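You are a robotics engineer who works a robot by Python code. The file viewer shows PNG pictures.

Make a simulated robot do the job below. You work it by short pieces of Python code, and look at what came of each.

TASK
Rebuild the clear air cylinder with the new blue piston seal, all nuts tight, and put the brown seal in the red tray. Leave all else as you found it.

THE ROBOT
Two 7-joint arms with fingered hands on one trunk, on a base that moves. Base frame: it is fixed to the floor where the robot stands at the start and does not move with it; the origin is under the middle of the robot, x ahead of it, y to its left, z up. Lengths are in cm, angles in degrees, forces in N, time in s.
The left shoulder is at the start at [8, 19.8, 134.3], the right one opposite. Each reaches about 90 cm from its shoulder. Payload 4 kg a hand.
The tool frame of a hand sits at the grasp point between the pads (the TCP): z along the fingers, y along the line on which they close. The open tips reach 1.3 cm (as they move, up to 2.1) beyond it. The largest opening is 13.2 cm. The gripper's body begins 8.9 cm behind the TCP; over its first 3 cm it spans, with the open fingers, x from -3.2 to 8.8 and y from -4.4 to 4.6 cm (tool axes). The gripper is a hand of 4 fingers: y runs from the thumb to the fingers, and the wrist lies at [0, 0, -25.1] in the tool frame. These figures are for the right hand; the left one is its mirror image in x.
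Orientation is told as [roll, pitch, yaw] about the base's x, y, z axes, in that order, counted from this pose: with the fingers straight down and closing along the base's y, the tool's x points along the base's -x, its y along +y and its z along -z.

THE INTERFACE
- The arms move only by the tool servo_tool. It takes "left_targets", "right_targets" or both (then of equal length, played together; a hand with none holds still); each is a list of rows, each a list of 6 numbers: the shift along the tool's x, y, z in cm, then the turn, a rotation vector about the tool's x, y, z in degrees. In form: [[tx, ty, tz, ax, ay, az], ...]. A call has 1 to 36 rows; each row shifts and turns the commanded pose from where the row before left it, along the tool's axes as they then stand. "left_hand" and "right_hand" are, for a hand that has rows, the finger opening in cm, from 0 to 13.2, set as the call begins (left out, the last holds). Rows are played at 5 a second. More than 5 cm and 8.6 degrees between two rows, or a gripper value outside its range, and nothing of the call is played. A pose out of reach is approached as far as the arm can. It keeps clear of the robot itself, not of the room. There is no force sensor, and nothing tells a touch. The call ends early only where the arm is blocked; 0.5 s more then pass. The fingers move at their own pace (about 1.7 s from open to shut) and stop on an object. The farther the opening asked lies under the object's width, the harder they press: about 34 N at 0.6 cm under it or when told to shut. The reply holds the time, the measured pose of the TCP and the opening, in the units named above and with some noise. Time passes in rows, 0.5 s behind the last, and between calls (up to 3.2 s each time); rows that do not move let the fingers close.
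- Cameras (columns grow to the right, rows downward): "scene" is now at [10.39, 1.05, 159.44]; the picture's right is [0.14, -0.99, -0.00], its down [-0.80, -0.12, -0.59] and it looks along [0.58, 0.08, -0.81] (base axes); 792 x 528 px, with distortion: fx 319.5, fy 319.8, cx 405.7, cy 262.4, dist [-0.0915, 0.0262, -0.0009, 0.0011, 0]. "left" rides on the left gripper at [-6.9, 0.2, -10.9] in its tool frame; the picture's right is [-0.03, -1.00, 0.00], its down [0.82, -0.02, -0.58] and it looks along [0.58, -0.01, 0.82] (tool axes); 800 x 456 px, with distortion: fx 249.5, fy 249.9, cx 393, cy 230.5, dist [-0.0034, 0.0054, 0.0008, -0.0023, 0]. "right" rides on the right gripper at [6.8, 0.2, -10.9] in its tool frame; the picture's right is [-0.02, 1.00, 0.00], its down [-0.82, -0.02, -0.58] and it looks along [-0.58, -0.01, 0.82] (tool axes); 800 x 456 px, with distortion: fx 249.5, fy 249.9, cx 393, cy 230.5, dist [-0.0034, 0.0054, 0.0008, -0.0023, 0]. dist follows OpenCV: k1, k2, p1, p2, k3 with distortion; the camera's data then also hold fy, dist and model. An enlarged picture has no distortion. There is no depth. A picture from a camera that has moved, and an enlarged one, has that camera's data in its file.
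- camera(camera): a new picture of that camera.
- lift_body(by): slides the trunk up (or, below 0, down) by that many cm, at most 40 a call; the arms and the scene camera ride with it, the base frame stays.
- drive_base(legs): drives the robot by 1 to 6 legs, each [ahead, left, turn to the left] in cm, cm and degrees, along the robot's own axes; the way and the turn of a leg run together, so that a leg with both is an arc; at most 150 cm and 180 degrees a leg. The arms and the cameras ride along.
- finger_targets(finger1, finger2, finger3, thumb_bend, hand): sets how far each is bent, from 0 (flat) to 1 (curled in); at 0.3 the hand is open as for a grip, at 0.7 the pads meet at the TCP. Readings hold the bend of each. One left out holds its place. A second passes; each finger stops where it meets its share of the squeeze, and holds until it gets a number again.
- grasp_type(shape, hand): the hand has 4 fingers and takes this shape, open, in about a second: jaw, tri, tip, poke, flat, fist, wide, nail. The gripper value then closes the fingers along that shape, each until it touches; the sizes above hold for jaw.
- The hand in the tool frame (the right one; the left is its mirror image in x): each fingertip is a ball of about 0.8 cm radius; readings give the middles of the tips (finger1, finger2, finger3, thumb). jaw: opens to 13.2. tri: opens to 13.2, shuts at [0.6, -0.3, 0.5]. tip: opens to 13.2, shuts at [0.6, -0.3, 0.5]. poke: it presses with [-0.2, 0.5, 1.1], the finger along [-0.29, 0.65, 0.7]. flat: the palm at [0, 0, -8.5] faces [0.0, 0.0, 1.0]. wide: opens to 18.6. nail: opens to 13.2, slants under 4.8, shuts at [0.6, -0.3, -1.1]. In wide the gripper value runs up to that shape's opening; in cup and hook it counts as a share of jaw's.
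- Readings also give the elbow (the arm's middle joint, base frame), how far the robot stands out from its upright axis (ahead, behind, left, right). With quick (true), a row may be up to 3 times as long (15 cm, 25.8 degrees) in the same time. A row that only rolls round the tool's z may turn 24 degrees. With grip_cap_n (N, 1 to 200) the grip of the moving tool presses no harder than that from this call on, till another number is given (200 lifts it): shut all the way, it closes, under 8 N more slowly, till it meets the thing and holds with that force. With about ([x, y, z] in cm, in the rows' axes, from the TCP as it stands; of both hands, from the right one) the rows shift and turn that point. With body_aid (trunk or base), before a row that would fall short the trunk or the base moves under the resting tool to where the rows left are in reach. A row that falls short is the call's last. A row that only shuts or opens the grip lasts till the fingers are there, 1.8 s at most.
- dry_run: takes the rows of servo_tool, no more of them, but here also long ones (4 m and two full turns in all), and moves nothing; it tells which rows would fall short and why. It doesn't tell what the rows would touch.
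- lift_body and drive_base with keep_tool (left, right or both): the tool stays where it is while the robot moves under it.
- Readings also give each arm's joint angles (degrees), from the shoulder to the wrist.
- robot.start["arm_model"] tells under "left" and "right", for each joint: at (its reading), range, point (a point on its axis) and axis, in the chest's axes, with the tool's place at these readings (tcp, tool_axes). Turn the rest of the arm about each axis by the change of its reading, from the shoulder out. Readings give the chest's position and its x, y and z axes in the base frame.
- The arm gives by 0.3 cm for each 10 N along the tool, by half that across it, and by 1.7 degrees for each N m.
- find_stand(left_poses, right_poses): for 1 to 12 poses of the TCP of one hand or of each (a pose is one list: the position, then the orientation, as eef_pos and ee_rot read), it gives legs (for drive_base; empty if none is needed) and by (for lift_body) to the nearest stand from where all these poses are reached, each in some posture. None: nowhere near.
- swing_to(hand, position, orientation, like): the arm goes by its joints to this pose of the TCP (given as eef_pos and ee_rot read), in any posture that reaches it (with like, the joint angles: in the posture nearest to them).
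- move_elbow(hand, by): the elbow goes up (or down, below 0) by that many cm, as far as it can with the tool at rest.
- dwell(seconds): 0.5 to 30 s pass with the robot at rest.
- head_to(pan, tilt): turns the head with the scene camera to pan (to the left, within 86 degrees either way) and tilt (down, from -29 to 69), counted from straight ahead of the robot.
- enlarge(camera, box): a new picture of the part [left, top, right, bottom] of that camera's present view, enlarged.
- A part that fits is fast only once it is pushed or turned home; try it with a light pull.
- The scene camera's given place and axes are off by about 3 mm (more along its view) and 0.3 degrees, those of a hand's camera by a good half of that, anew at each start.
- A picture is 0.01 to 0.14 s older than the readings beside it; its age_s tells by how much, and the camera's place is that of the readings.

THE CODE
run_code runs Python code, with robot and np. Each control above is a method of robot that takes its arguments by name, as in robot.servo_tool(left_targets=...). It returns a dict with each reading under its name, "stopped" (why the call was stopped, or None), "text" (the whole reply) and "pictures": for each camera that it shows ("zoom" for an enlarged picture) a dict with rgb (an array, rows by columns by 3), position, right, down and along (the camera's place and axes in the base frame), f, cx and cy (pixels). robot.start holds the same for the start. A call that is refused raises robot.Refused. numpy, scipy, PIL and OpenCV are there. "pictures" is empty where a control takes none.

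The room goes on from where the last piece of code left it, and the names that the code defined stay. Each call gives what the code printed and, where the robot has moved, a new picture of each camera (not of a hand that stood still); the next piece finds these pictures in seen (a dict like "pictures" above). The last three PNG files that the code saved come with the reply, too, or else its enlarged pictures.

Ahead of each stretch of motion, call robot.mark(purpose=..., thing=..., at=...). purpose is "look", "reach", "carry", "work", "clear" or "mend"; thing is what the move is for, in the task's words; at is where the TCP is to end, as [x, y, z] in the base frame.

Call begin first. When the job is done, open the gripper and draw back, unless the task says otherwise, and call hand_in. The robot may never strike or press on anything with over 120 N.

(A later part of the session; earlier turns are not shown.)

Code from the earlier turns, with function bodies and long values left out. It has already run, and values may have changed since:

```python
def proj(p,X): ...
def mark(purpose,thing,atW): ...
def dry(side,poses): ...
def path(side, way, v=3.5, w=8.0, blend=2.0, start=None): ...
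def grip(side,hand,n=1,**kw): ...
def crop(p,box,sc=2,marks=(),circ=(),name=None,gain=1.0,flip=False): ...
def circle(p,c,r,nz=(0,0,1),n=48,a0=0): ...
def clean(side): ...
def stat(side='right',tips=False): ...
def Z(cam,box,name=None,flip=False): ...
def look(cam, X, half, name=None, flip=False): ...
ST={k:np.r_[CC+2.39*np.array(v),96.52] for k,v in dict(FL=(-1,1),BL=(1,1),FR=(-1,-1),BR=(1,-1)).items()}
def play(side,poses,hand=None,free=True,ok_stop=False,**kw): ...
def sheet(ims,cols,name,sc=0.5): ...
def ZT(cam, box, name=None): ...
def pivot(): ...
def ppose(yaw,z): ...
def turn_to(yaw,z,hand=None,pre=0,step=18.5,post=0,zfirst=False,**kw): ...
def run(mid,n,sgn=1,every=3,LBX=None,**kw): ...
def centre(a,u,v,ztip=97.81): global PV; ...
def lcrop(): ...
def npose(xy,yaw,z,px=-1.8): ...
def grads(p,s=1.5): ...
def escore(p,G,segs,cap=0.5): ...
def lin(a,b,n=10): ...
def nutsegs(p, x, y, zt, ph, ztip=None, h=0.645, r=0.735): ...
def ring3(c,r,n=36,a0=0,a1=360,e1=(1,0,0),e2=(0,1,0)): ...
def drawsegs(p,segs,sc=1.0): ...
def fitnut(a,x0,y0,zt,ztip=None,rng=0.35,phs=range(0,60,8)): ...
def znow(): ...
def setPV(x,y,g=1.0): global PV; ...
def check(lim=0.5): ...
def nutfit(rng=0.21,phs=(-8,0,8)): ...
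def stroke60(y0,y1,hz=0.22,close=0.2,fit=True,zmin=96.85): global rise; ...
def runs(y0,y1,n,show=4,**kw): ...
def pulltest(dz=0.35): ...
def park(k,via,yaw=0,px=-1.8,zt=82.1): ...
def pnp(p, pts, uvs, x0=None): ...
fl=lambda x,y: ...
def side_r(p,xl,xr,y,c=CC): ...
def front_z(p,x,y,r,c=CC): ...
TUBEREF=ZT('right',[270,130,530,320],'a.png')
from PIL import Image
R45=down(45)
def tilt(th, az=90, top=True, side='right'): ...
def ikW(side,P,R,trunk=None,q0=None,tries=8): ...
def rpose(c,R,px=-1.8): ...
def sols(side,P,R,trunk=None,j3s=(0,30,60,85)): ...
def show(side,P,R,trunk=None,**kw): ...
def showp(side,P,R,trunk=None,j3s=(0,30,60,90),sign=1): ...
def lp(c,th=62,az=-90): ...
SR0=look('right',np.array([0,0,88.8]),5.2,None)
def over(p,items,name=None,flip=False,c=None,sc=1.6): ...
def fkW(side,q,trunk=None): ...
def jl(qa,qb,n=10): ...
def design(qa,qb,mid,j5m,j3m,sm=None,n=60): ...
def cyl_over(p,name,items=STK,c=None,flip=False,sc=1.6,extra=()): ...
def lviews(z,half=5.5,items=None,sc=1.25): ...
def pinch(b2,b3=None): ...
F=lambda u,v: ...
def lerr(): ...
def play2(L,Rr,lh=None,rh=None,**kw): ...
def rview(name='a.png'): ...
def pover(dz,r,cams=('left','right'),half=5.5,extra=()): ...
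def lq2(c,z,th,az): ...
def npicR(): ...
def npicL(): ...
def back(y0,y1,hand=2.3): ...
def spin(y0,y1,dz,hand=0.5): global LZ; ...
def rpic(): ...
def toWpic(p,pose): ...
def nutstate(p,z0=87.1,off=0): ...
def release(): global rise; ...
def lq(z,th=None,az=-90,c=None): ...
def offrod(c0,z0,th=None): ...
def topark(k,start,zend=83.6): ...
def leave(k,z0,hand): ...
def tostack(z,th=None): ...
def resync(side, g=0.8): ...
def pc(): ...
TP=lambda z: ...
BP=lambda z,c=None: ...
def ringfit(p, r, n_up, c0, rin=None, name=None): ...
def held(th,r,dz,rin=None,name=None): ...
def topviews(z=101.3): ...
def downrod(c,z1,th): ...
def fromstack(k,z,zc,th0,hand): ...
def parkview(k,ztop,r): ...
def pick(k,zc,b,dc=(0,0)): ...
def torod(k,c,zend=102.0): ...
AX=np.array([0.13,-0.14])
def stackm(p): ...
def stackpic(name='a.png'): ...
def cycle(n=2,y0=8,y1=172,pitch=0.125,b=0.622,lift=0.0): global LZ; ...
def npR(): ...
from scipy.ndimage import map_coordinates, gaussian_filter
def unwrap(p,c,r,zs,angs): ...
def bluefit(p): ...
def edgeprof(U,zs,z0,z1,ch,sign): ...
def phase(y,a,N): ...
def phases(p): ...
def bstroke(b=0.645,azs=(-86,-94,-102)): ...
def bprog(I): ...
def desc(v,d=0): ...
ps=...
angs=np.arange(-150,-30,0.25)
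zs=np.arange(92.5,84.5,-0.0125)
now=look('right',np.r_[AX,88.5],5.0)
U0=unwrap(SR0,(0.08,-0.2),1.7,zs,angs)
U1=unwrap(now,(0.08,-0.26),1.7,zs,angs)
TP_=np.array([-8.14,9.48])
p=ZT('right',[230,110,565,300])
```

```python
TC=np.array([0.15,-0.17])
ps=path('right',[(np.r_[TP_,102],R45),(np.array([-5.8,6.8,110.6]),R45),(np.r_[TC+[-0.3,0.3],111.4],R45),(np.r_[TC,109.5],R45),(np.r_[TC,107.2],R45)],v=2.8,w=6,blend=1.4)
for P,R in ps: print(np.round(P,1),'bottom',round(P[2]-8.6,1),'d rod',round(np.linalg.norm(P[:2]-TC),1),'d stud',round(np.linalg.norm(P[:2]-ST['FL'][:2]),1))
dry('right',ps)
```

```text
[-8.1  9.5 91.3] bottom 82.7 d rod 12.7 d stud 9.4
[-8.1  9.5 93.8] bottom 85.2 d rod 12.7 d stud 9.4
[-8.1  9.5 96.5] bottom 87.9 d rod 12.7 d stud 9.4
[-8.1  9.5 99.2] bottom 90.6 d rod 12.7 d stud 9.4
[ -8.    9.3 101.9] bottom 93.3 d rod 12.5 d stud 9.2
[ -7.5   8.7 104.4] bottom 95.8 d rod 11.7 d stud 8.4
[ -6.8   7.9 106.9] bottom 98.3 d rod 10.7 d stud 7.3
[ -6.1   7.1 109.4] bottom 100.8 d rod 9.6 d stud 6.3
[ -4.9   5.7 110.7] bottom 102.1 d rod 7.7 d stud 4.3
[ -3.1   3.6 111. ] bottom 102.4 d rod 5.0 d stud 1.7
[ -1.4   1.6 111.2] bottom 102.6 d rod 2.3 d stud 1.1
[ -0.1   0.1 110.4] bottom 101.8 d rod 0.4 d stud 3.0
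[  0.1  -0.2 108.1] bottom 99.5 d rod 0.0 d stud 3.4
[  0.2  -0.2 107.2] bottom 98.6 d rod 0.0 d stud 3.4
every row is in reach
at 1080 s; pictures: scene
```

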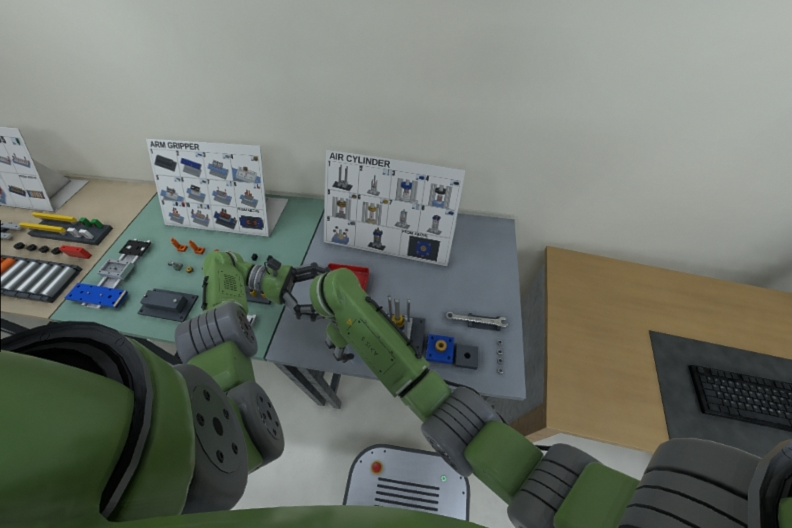

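```python
mark('carry','clear tube',np.r_[TC,94.1])
play('right',ps,free=False);stat('right',True)
def tubeviews(zb,half=5):
    P,R=clean('right');b=P+R@np.array([0,0,8.6])
    for cam,nm in(('left','a.png'),('scene','b.png'),('right','c.png')):
        p=look(cam,np.r_[TC,zb],half if cam!='right' else 4.5)
        crop(p,(0,0,p['rgb'].shape[1],p['rgb'].shape[0]),1.4,name=nm,gain=1.25)
tubeviews(98.3)
```

```text
right t 1083.5 pos [  0.37  -0.27 107.  ] rpy [ 0.08 -0.23 45.06] err [ 0.22 -0.1  -0.2 ] [ 0.22 -0.1   0.06] open 3.18 j [-36.   2.  72.  42. 111. 159.  12.] trunk 139.37 stop None
  tips [[1.86, 2.23, 0.45], [-1.85, 2.21, 0.43], [-1.8, -2.21, 0.42], [1.92, -2.08, 0.41]] [0.62, 0.62, 0.62, 0.61]
at 1083 s; pictures: scene, right, a.png, b.png, c.png
```

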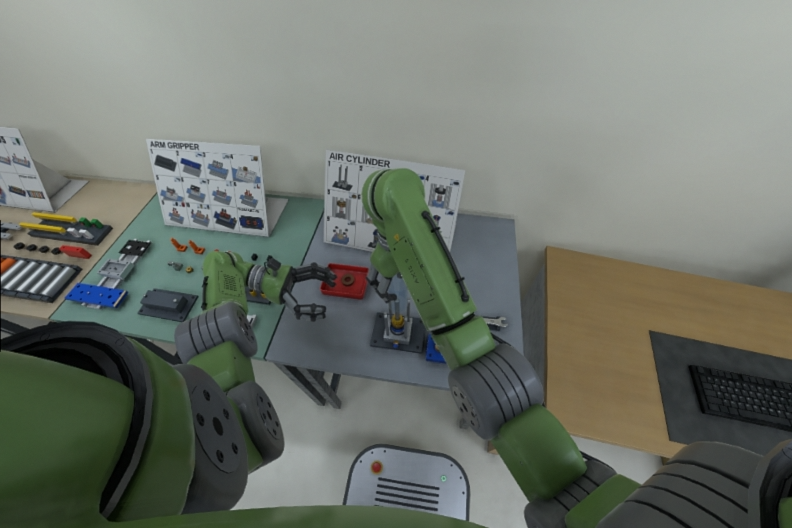

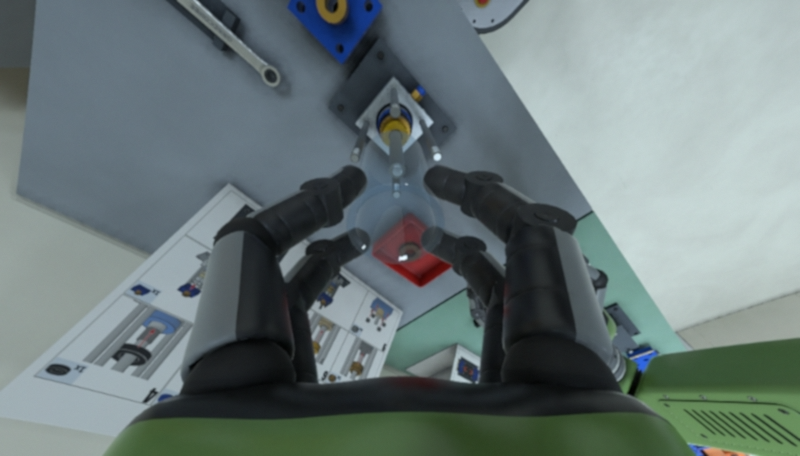

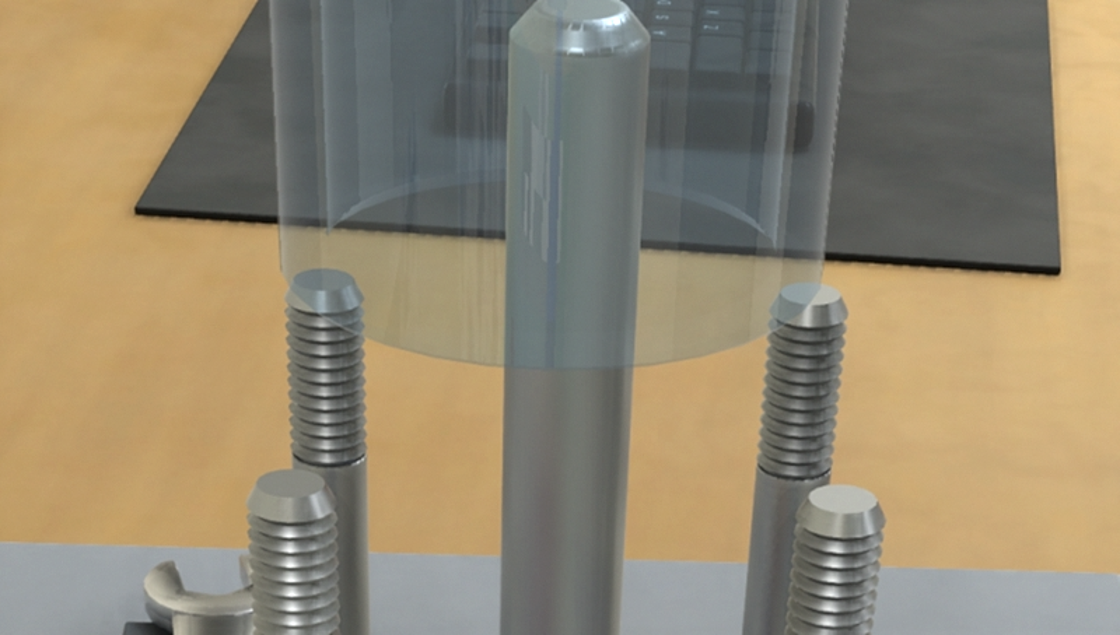

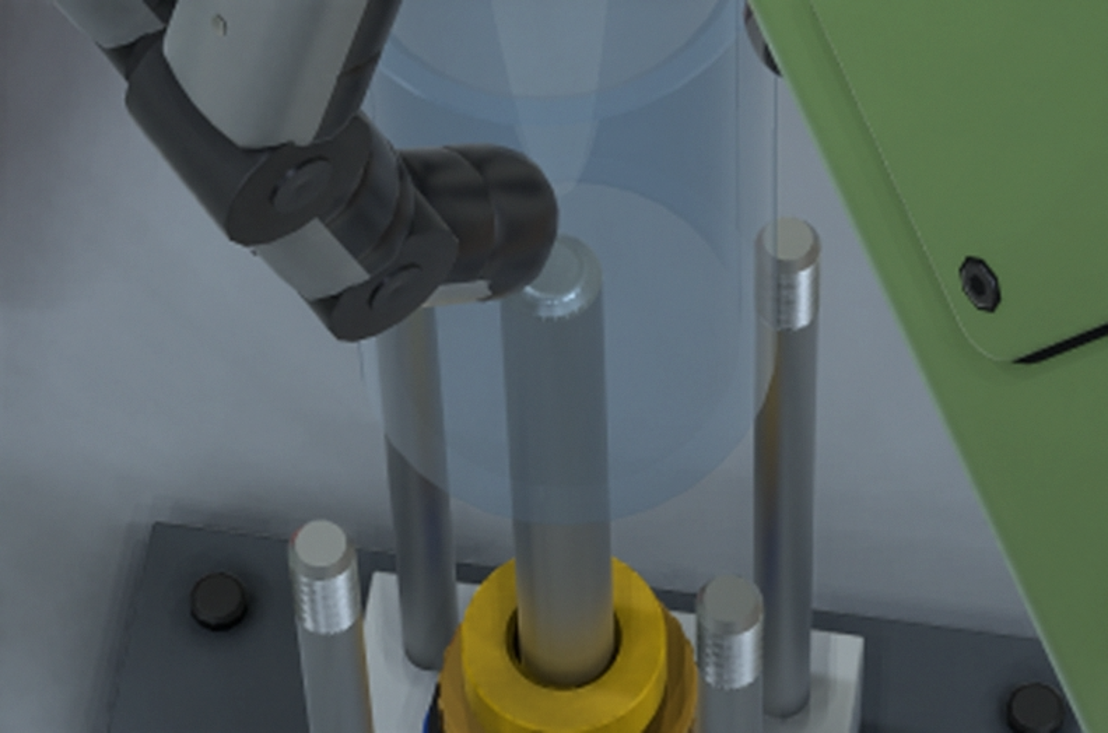

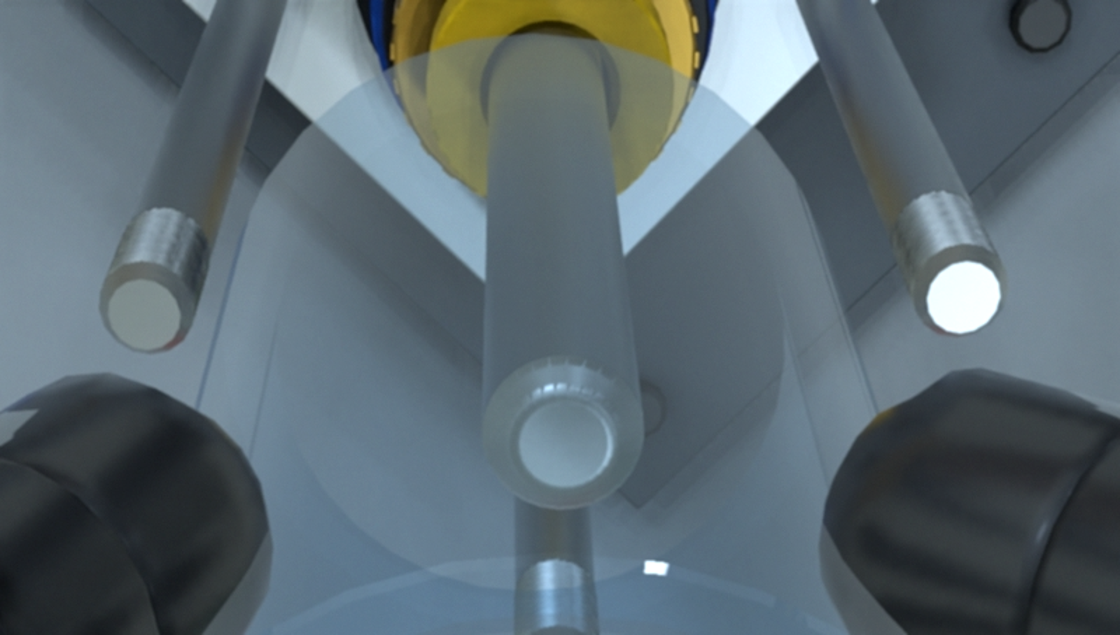

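```python
resync('right',0.9);TC=np.array([0.18,-0.22])
play('right',[(np.r_[TC,z],R45) for z in(106.7,105.4,103.4,101.4,99.6,98.5,98.1)],free=False);stat('right')
tubeviews(88.8,4)
```

```text
right t 1085.4 pos [ 0.14 -0.19 98.18] rpy [ 0.1  -0.13 45.1 ] err [-0.04  0.03  0.08] [ 0.17 -0.02  0.1 ] open 3.18 j [-36.   1.  58.  50. 127. 139.  28.] trunk 139.52 stop None
at 1085 s; pictures: scene, right, a.png, b.png, c.png
```

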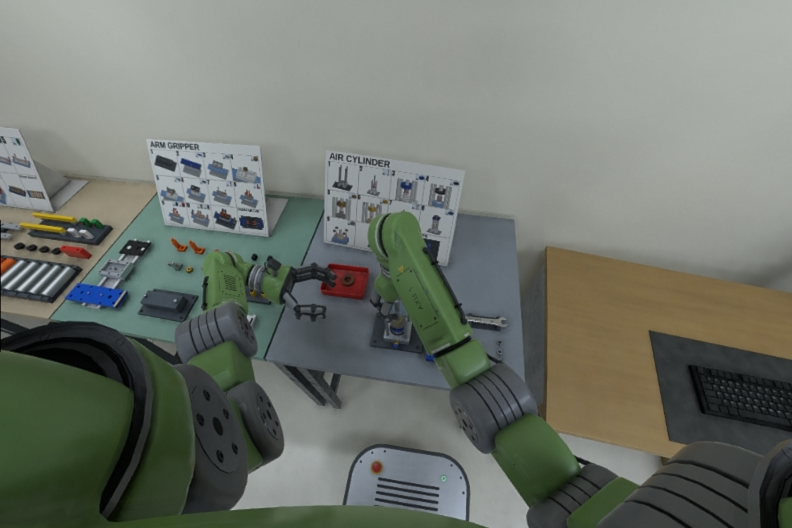

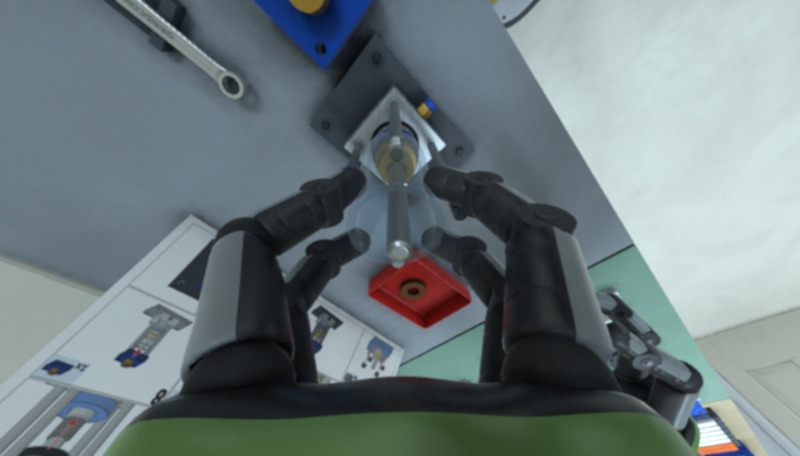

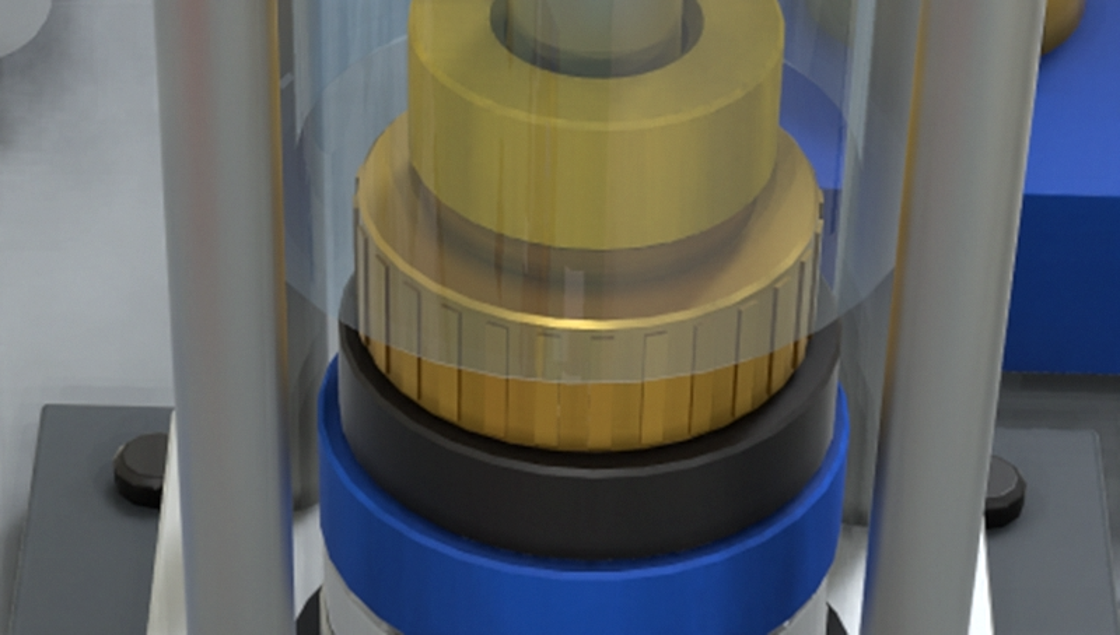

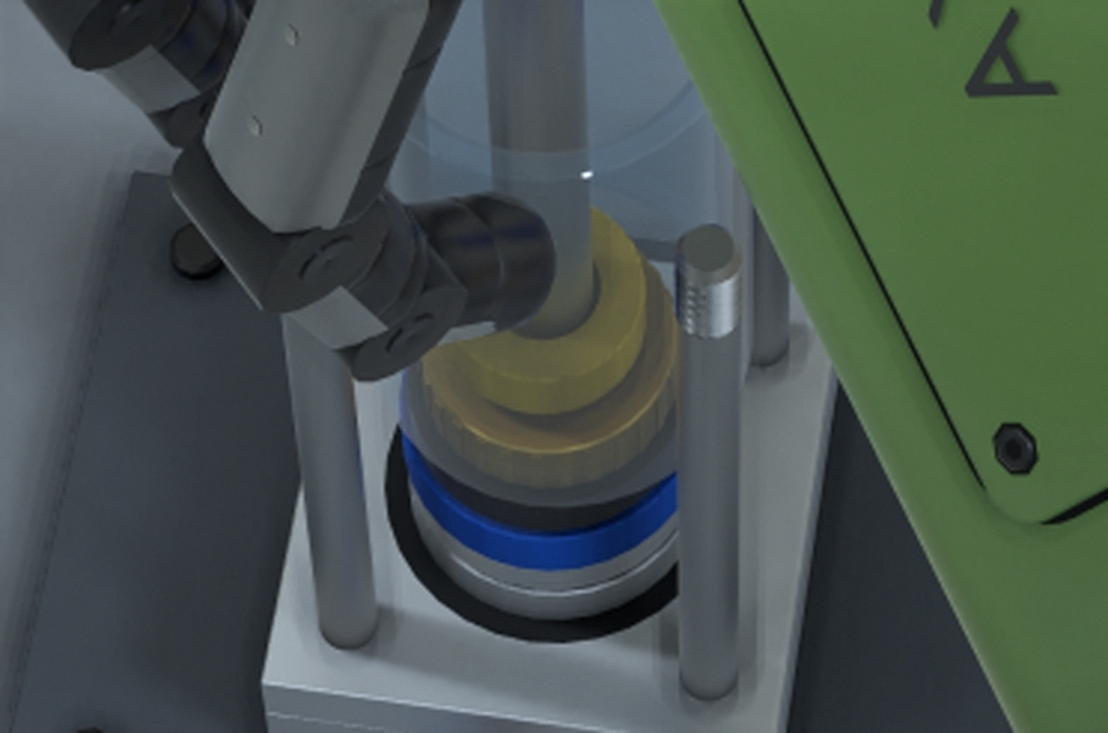

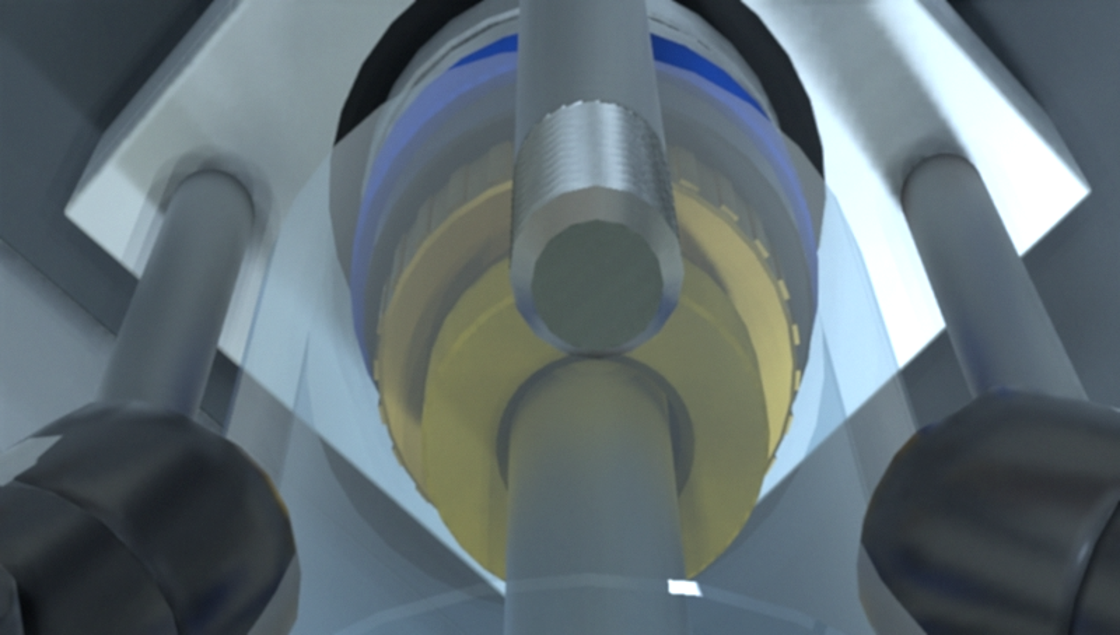

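```python
def cfit(p,r,z,c0,rng=0.4,arcs=((-70,70),),step=0.02,dr=(0,)):
    # arcs measured from the direction toward the camera
    im=gaussian_filter(p['rgb'].astype(float),(1.2,1.2,0));a0=np.arctan2(*(p['position'][:2]-c0)[::-1]);a=a0+np.radians(np.concatenate([np.arange(x,y,1.5) for x,y in arcs]))
    e=np.stack([np.cos(a),np.sin(a)],1);best=(-1,);e1=np.array([np.cos(a0),np.sin(a0)]);e2=np.array([-e1[1],e1[0]])
    def samp(uv): return np.stack([map_coordinates(im[...,k],[uv[:,1],uv[:,0]],order=1,mode='nearest') for k in range(3)],1)
    for d in dr:
      for x in np.arange(-rng,rng+1e-9,step):
        for y in np.arange(-rng,rng+1e-9,step):
            c=c0+x*e1+y*e2;uv=proj(p,np.c_[c+(r+d)*e,np.full(len(a),z)]);t=np.gradient(uv,axis=0);t/=np.linalg.norm(t,axis=1)[:,None];n=np.c_[t[:,1],-t[:,0]]
            s=np.sqrt(np.linalg.norm(samp(uv+1.5*n)-samp(uv-1.5*n),axis=1)).mean()
            if s>best[0]: best=(s,c,r+d,uv,x,y)
    return best
def tubefit(zb,ref=((1.97,87.15),),cams=('left','scene','right')):
    out=[]
    for cam in cams:
        p=look(cam,np.r_[TC,zb-0.7],4.2);c0=np.array([0.1,-0.25])
        t=cfit(p,2.43,zb,c0,arcs=((-75,75),));L=[t[3]];s=cam+' tube lat %.2f rad %.2f'%(t[5],t[4])
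        for r,z in ref:
            b=cfit(p,r,z,c0,arcs=((-75,75),));L.append(b[3]);s+=' | ref lat %.2f rad %.2f'%(b[5],b[4])
        print(s,'lat dir',np.round([-np.sin(np.arctan2(*(p['position'][:2]-c0)[::-1])),np.cos(np.arctan2(*(p['position'][:2]-c0)[::-1]))],2))
        out.append(crop(p,(0,0,p['rgb'].shape[1],p['rgb'].shape[0]),1.4,circ=L,gain=1.25,name={'left':'a.png','scene':'b.png','right':'c.png'}[cam]))
tubefit(89.6,ref=((1.97,87.15),(1.66,90.0)))
```

```text
left tube lat 0.40 rad 0.32 | ref lat 0.08 rad 0.14 | ref lat 0.06 rad 0.22 lat dir [-1.    0.02]
scene tube lat 0.12 rad -0.14 | ref lat -0.04 rad 0.10 | ref lat -0.04 rad 0.08 lat dir [ 0.2  -0.98]
right tube lat 0.00 rad -0.16 | ref lat -0.30 rad 0.38 | ref lat -0.12 rad -0.20 lat dir [ 0.7  -0.71]
at 1085 s; pictures: a.png, b.png, c.png
```

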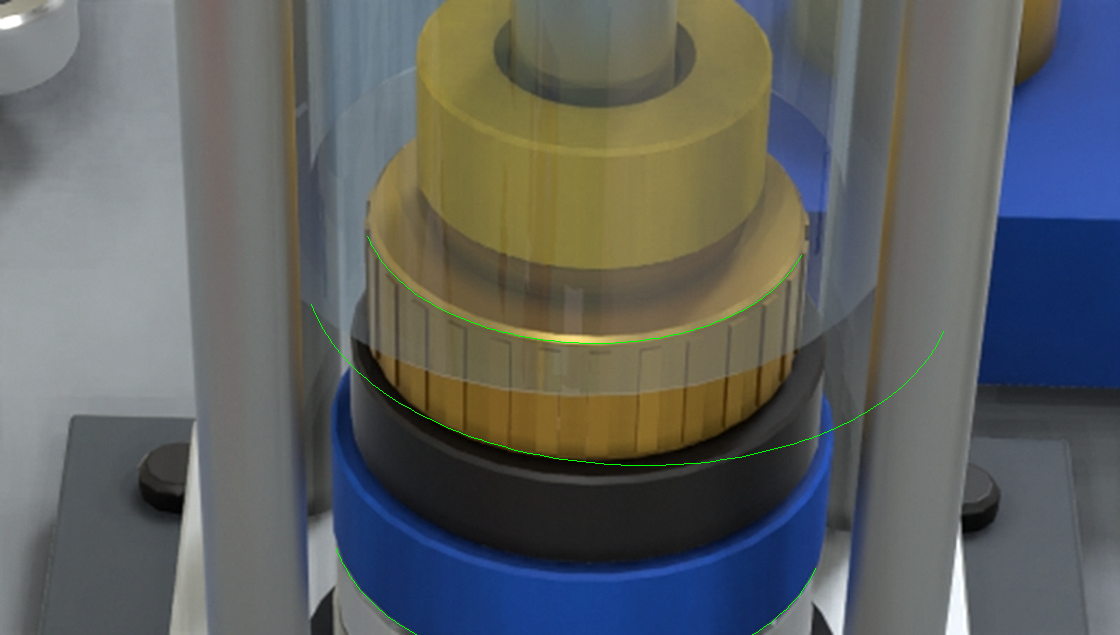

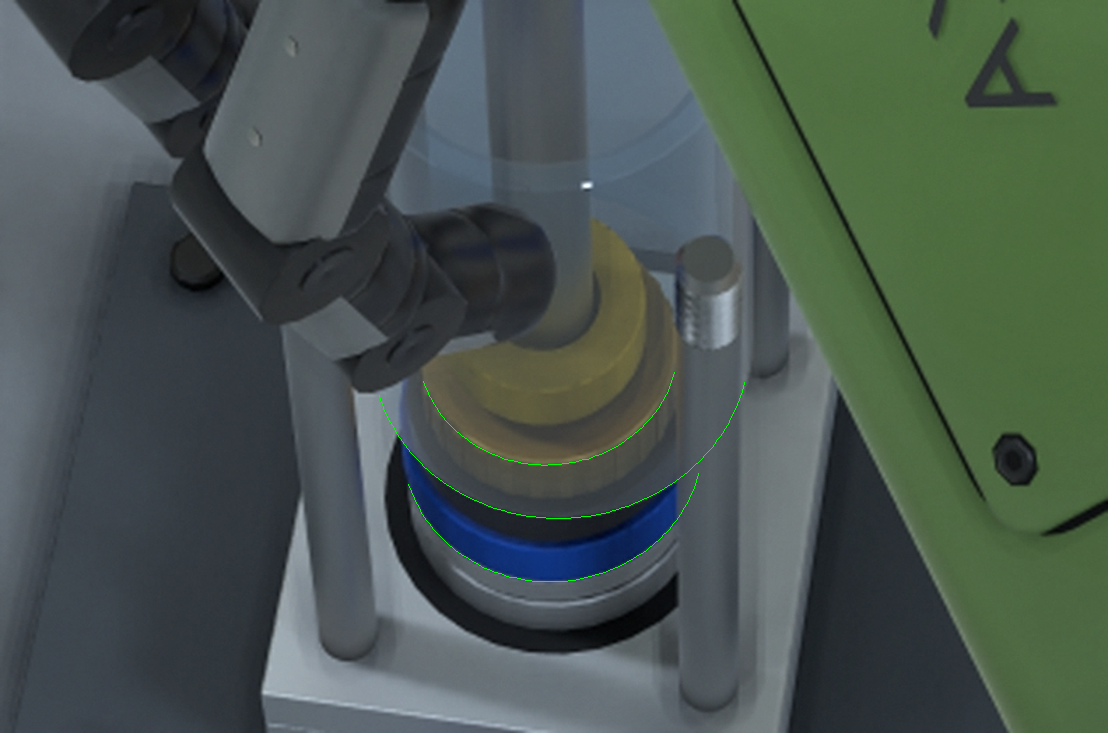

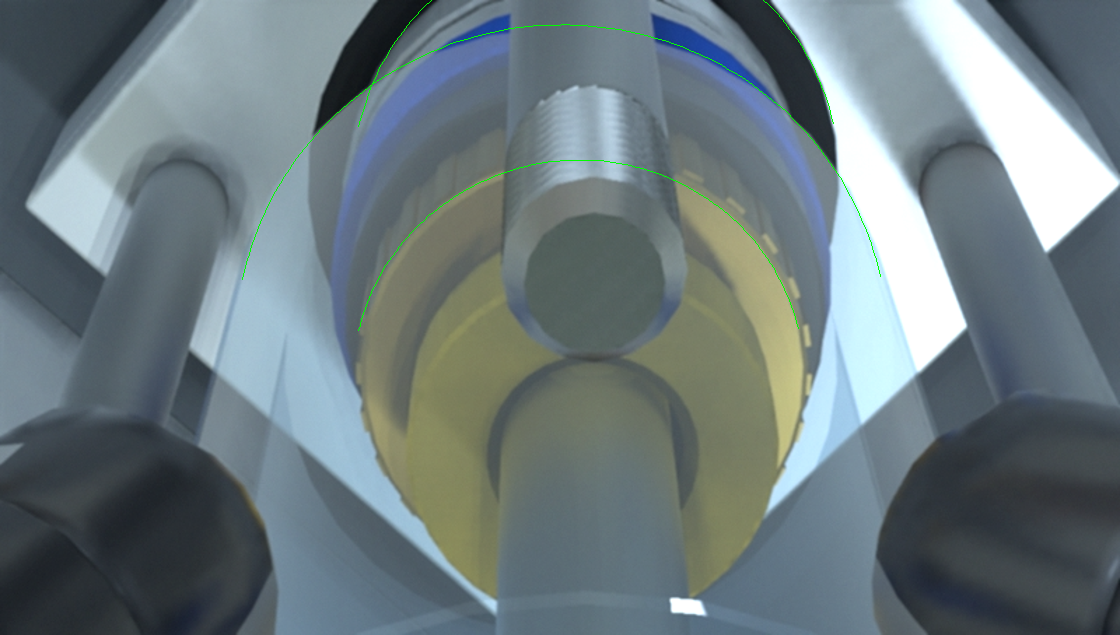

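```python
TC=np.array([0.10,-0.09])
play('right',[(np.r_[TC,z],R45) for z in(97.9,97.4,96.9,96.6)],free=False);stat('right')
tubefit(88.45,ref=((1.97,87.15),))
```

```text
right t 1086.7 pos [ 0.02 -0.17 96.74] rpy [ 0.17 -0.25 44.98] err [-0.08 -0.08  0.14] [ 0.29 -0.06 -0.02] open 3.18 j [-36.   1.  55.  51. 129. 136.  30.] trunk 139.52 stop None
left tube lat 0.12 rad 0.04 | ref lat 0.08 rad 0.14 lat dir [-1.    0.02]
scene tube lat 0.02 rad 0.18 | ref lat -0.08 rad 0.40 lat dir [ 0.2  -0.98]
right tube lat -0.10 rad -0.04 | ref lat -0.28 rad 0.40 lat dir [ 0.69 -0.72]
at 1087 s; pictures: scene, right, a.png, b.png, c.png
```

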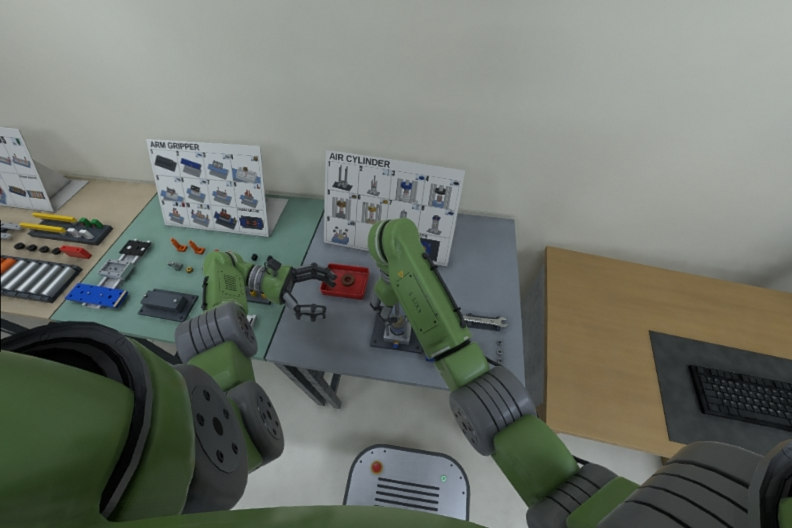

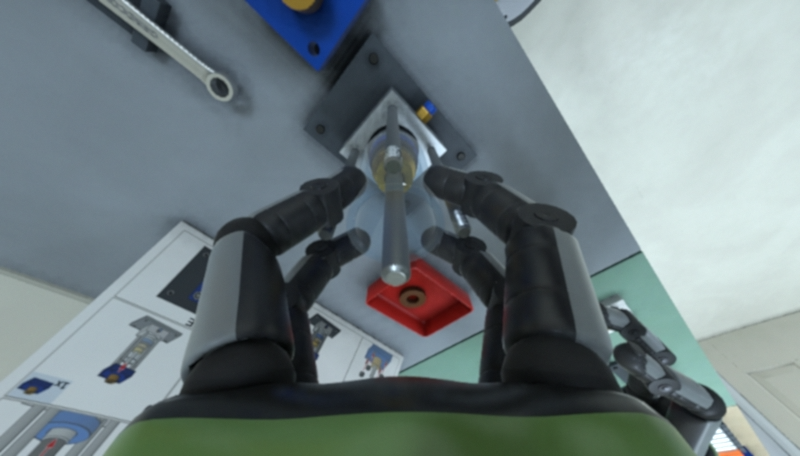

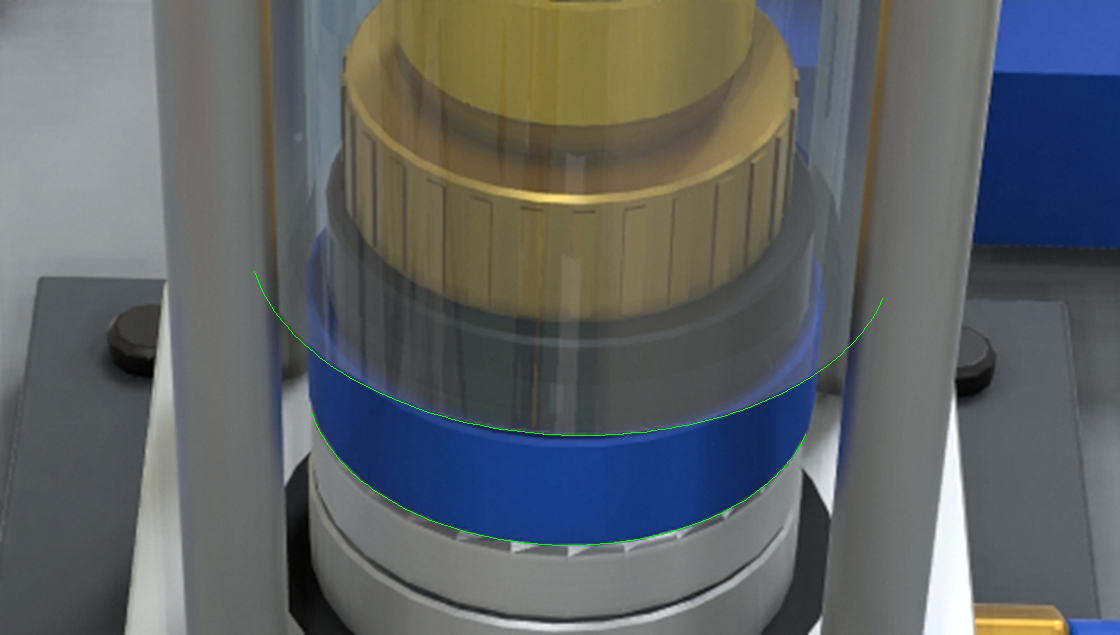

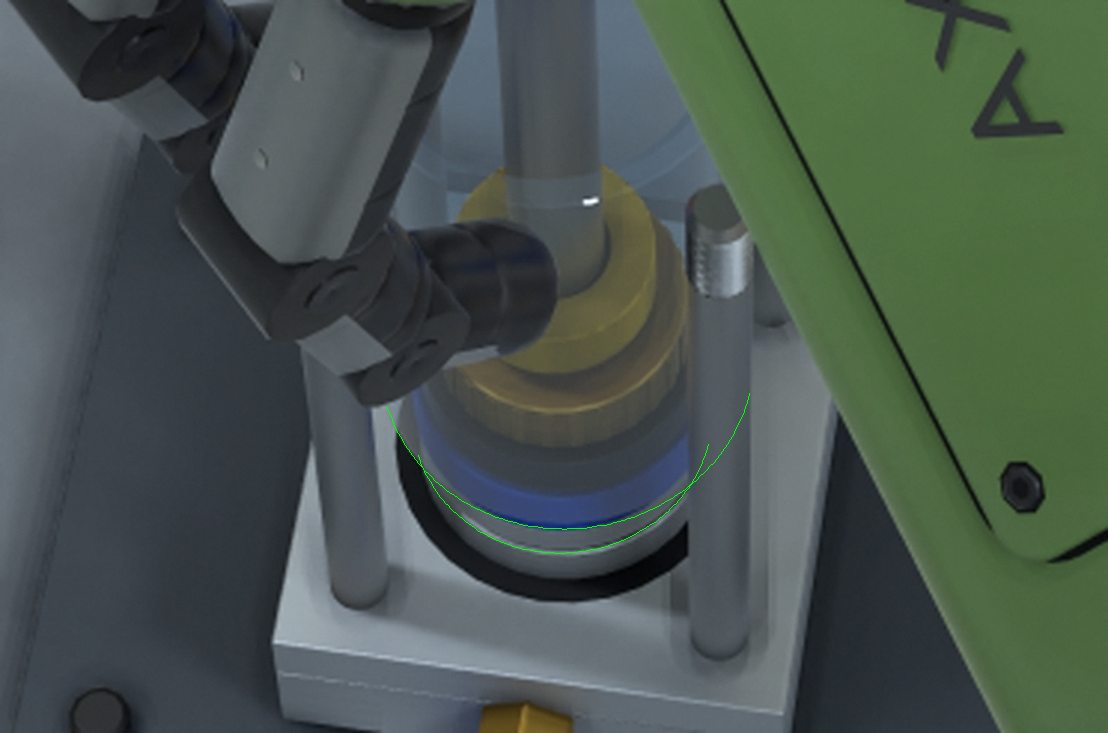

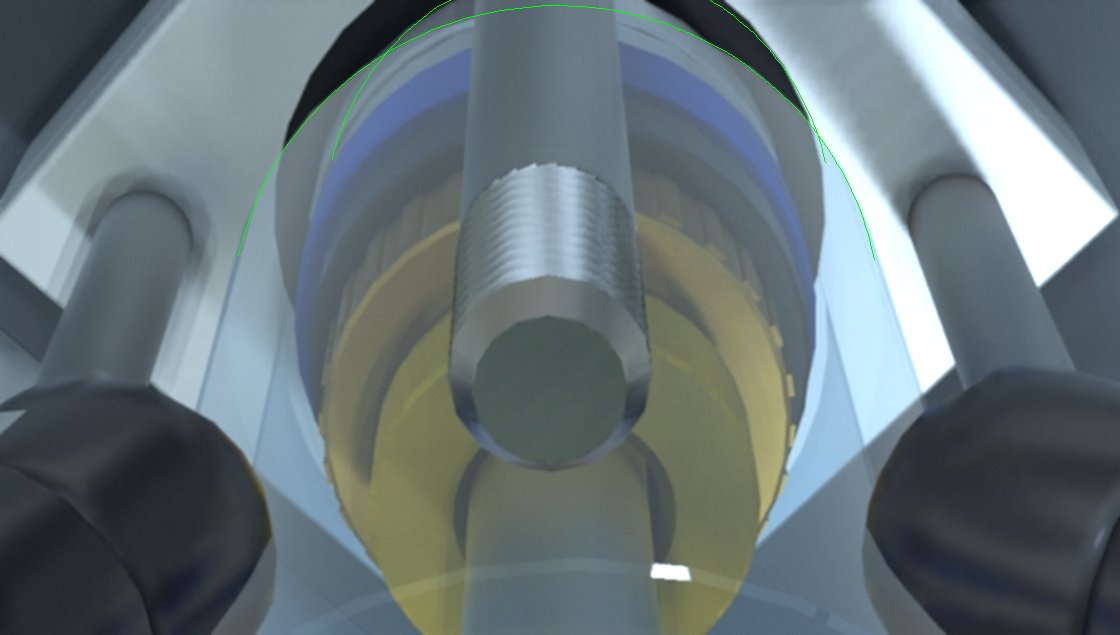

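```python
TC=np.array([0.12,-0.07])
play('right',[(np.r_[TC,z],R45) for z in(96.3,96.0,95.7,95.3,94.9)],free=False);stat('right',True)
tubeviews(87.0,4)
```

```text
right t 1088.2 pos [ 0.05 -0.13 94.98] rpy [ 0.01 -0.09 45.06] err [-0.07 -0.06  0.08] [ 0.07 -0.06  0.06] open 3.16 j [-36.   2.  52.  52. 131. 133.  33.] trunk 139.52 stop None
  tips [[1.86, 2.23, 0.45], [-1.85, 2.21, 0.43], [-1.8, -2.21, 0.42], [1.92, -2.08, 0.41]] [0.62, 0.62, 0.62, 0.61]
at 1088 s; pictures: scene, right, a.png, b.png, c.png
```

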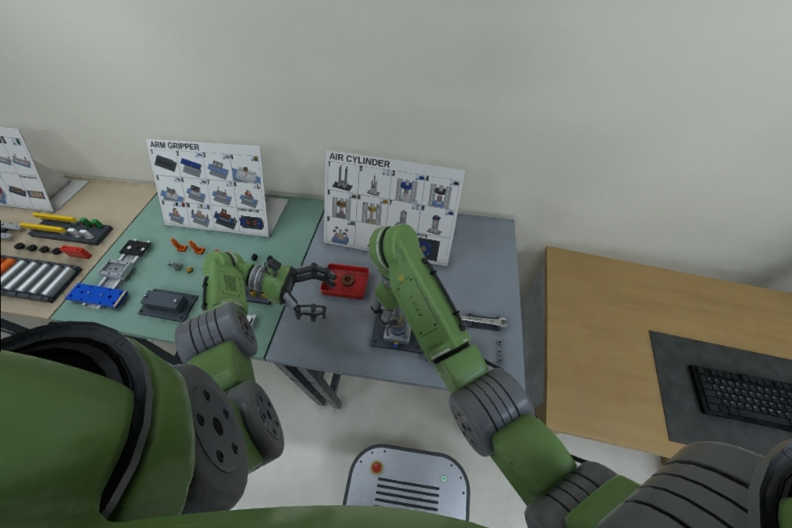

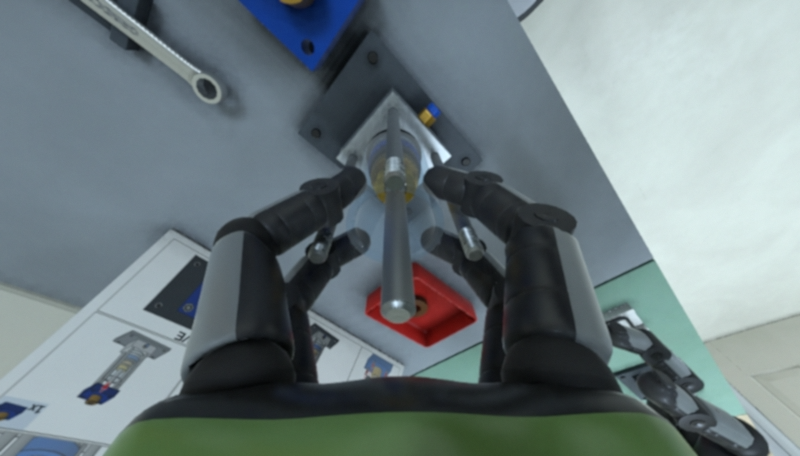

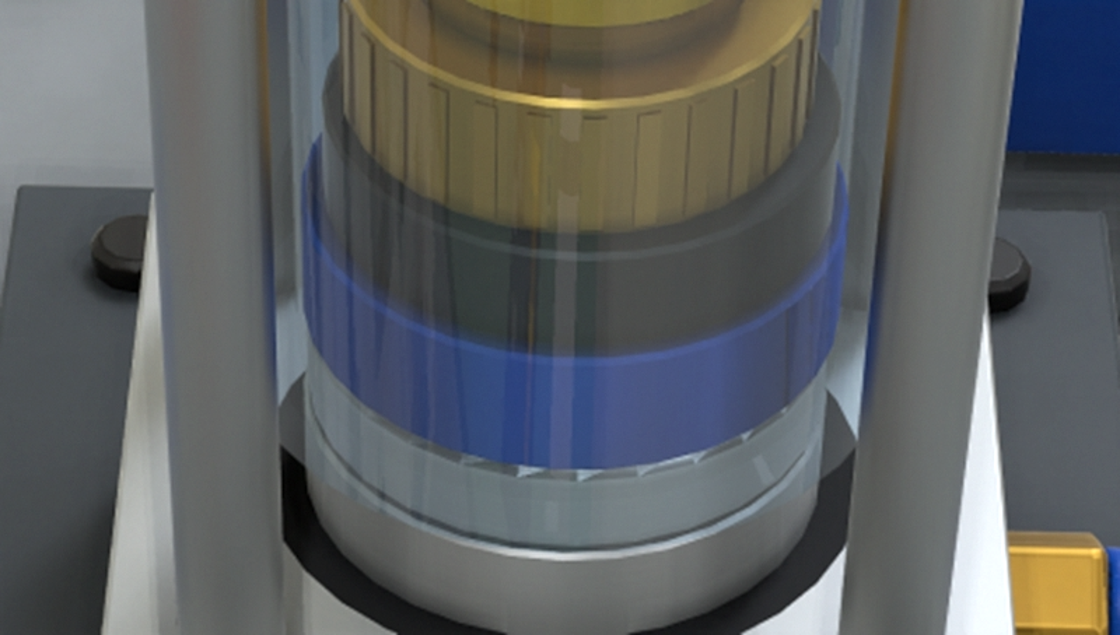

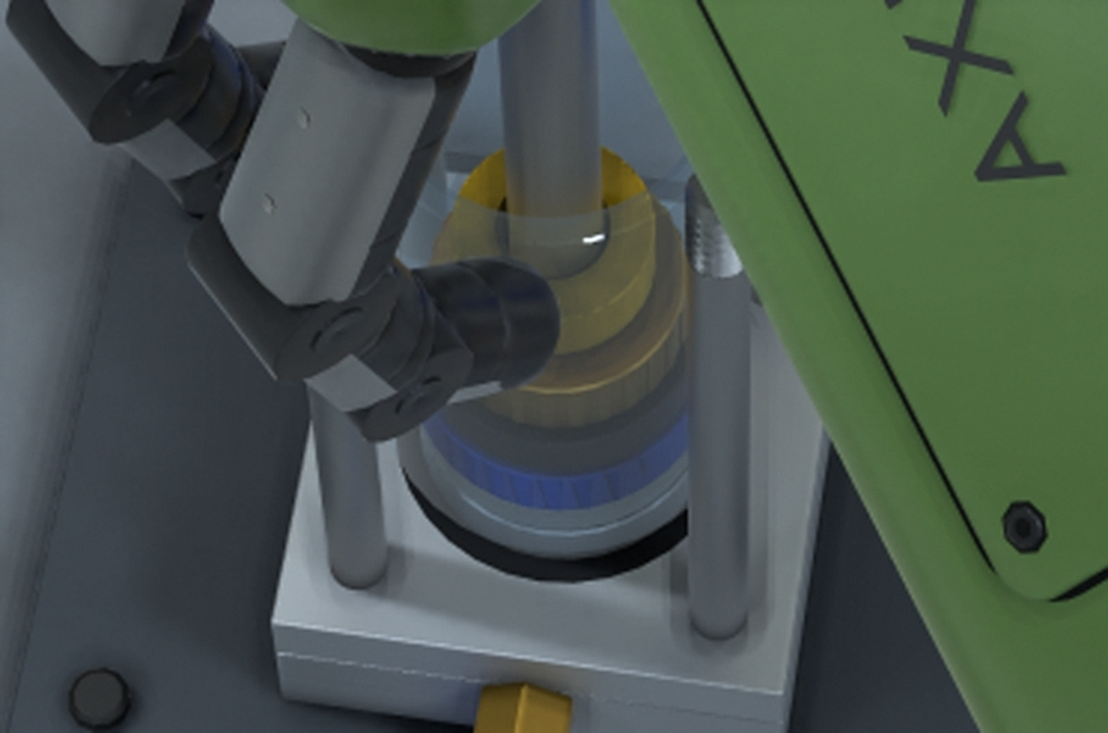

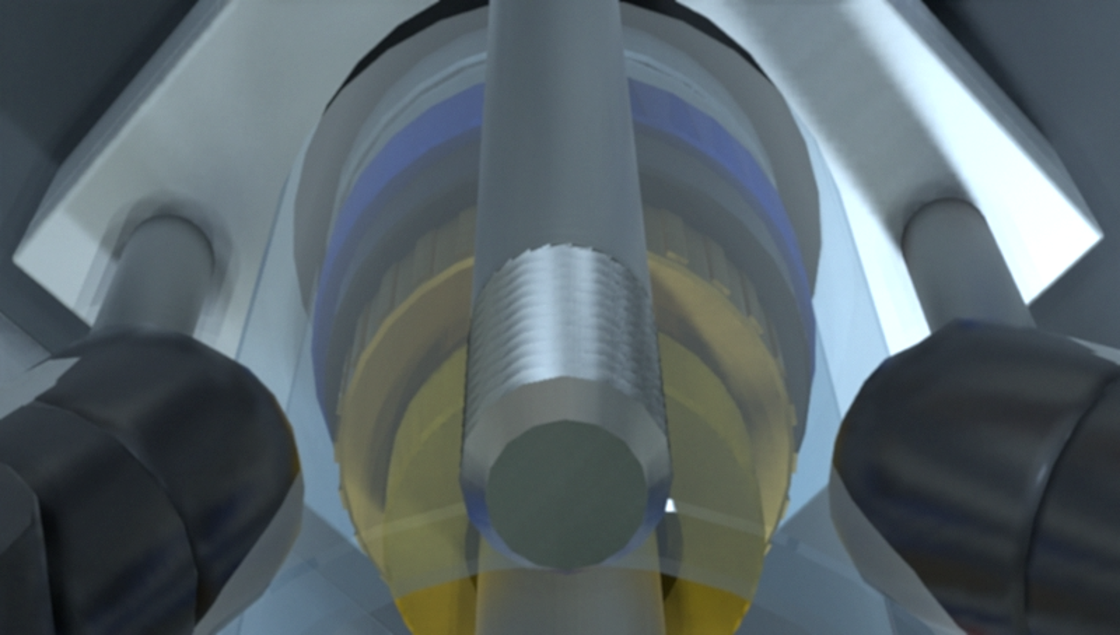

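```python
play('right',[(np.r_[TC,z],R45) for z in(94.6,94.3,94.0,93.7,93.5)],free=False);stat('right',True)
tubeviews(86.3,4)
p=ZT('right',[230,110,565,300]);
```

```text
right t 1089.7 pos [ 0.06 -0.08 93.71] rpy [ 0.19 -0.28 45.16] err [-0.06 -0.01  0.21] [ 0.33 -0.06  0.16] open 3.16 j [-36.   2.  49.  52. 133. 130.  34.] trunk 139.39 stop None
  tips [[1.86, 2.23, 0.45], [-1.85, 2.21, 0.43], [-1.8, -2.21, 0.42], [1.93, -2.17, 0.41]] [0.62, 0.62, 0.62, 0.61]
at 1090 s; pictures: scene, right, a.png, b.png, c.png
```

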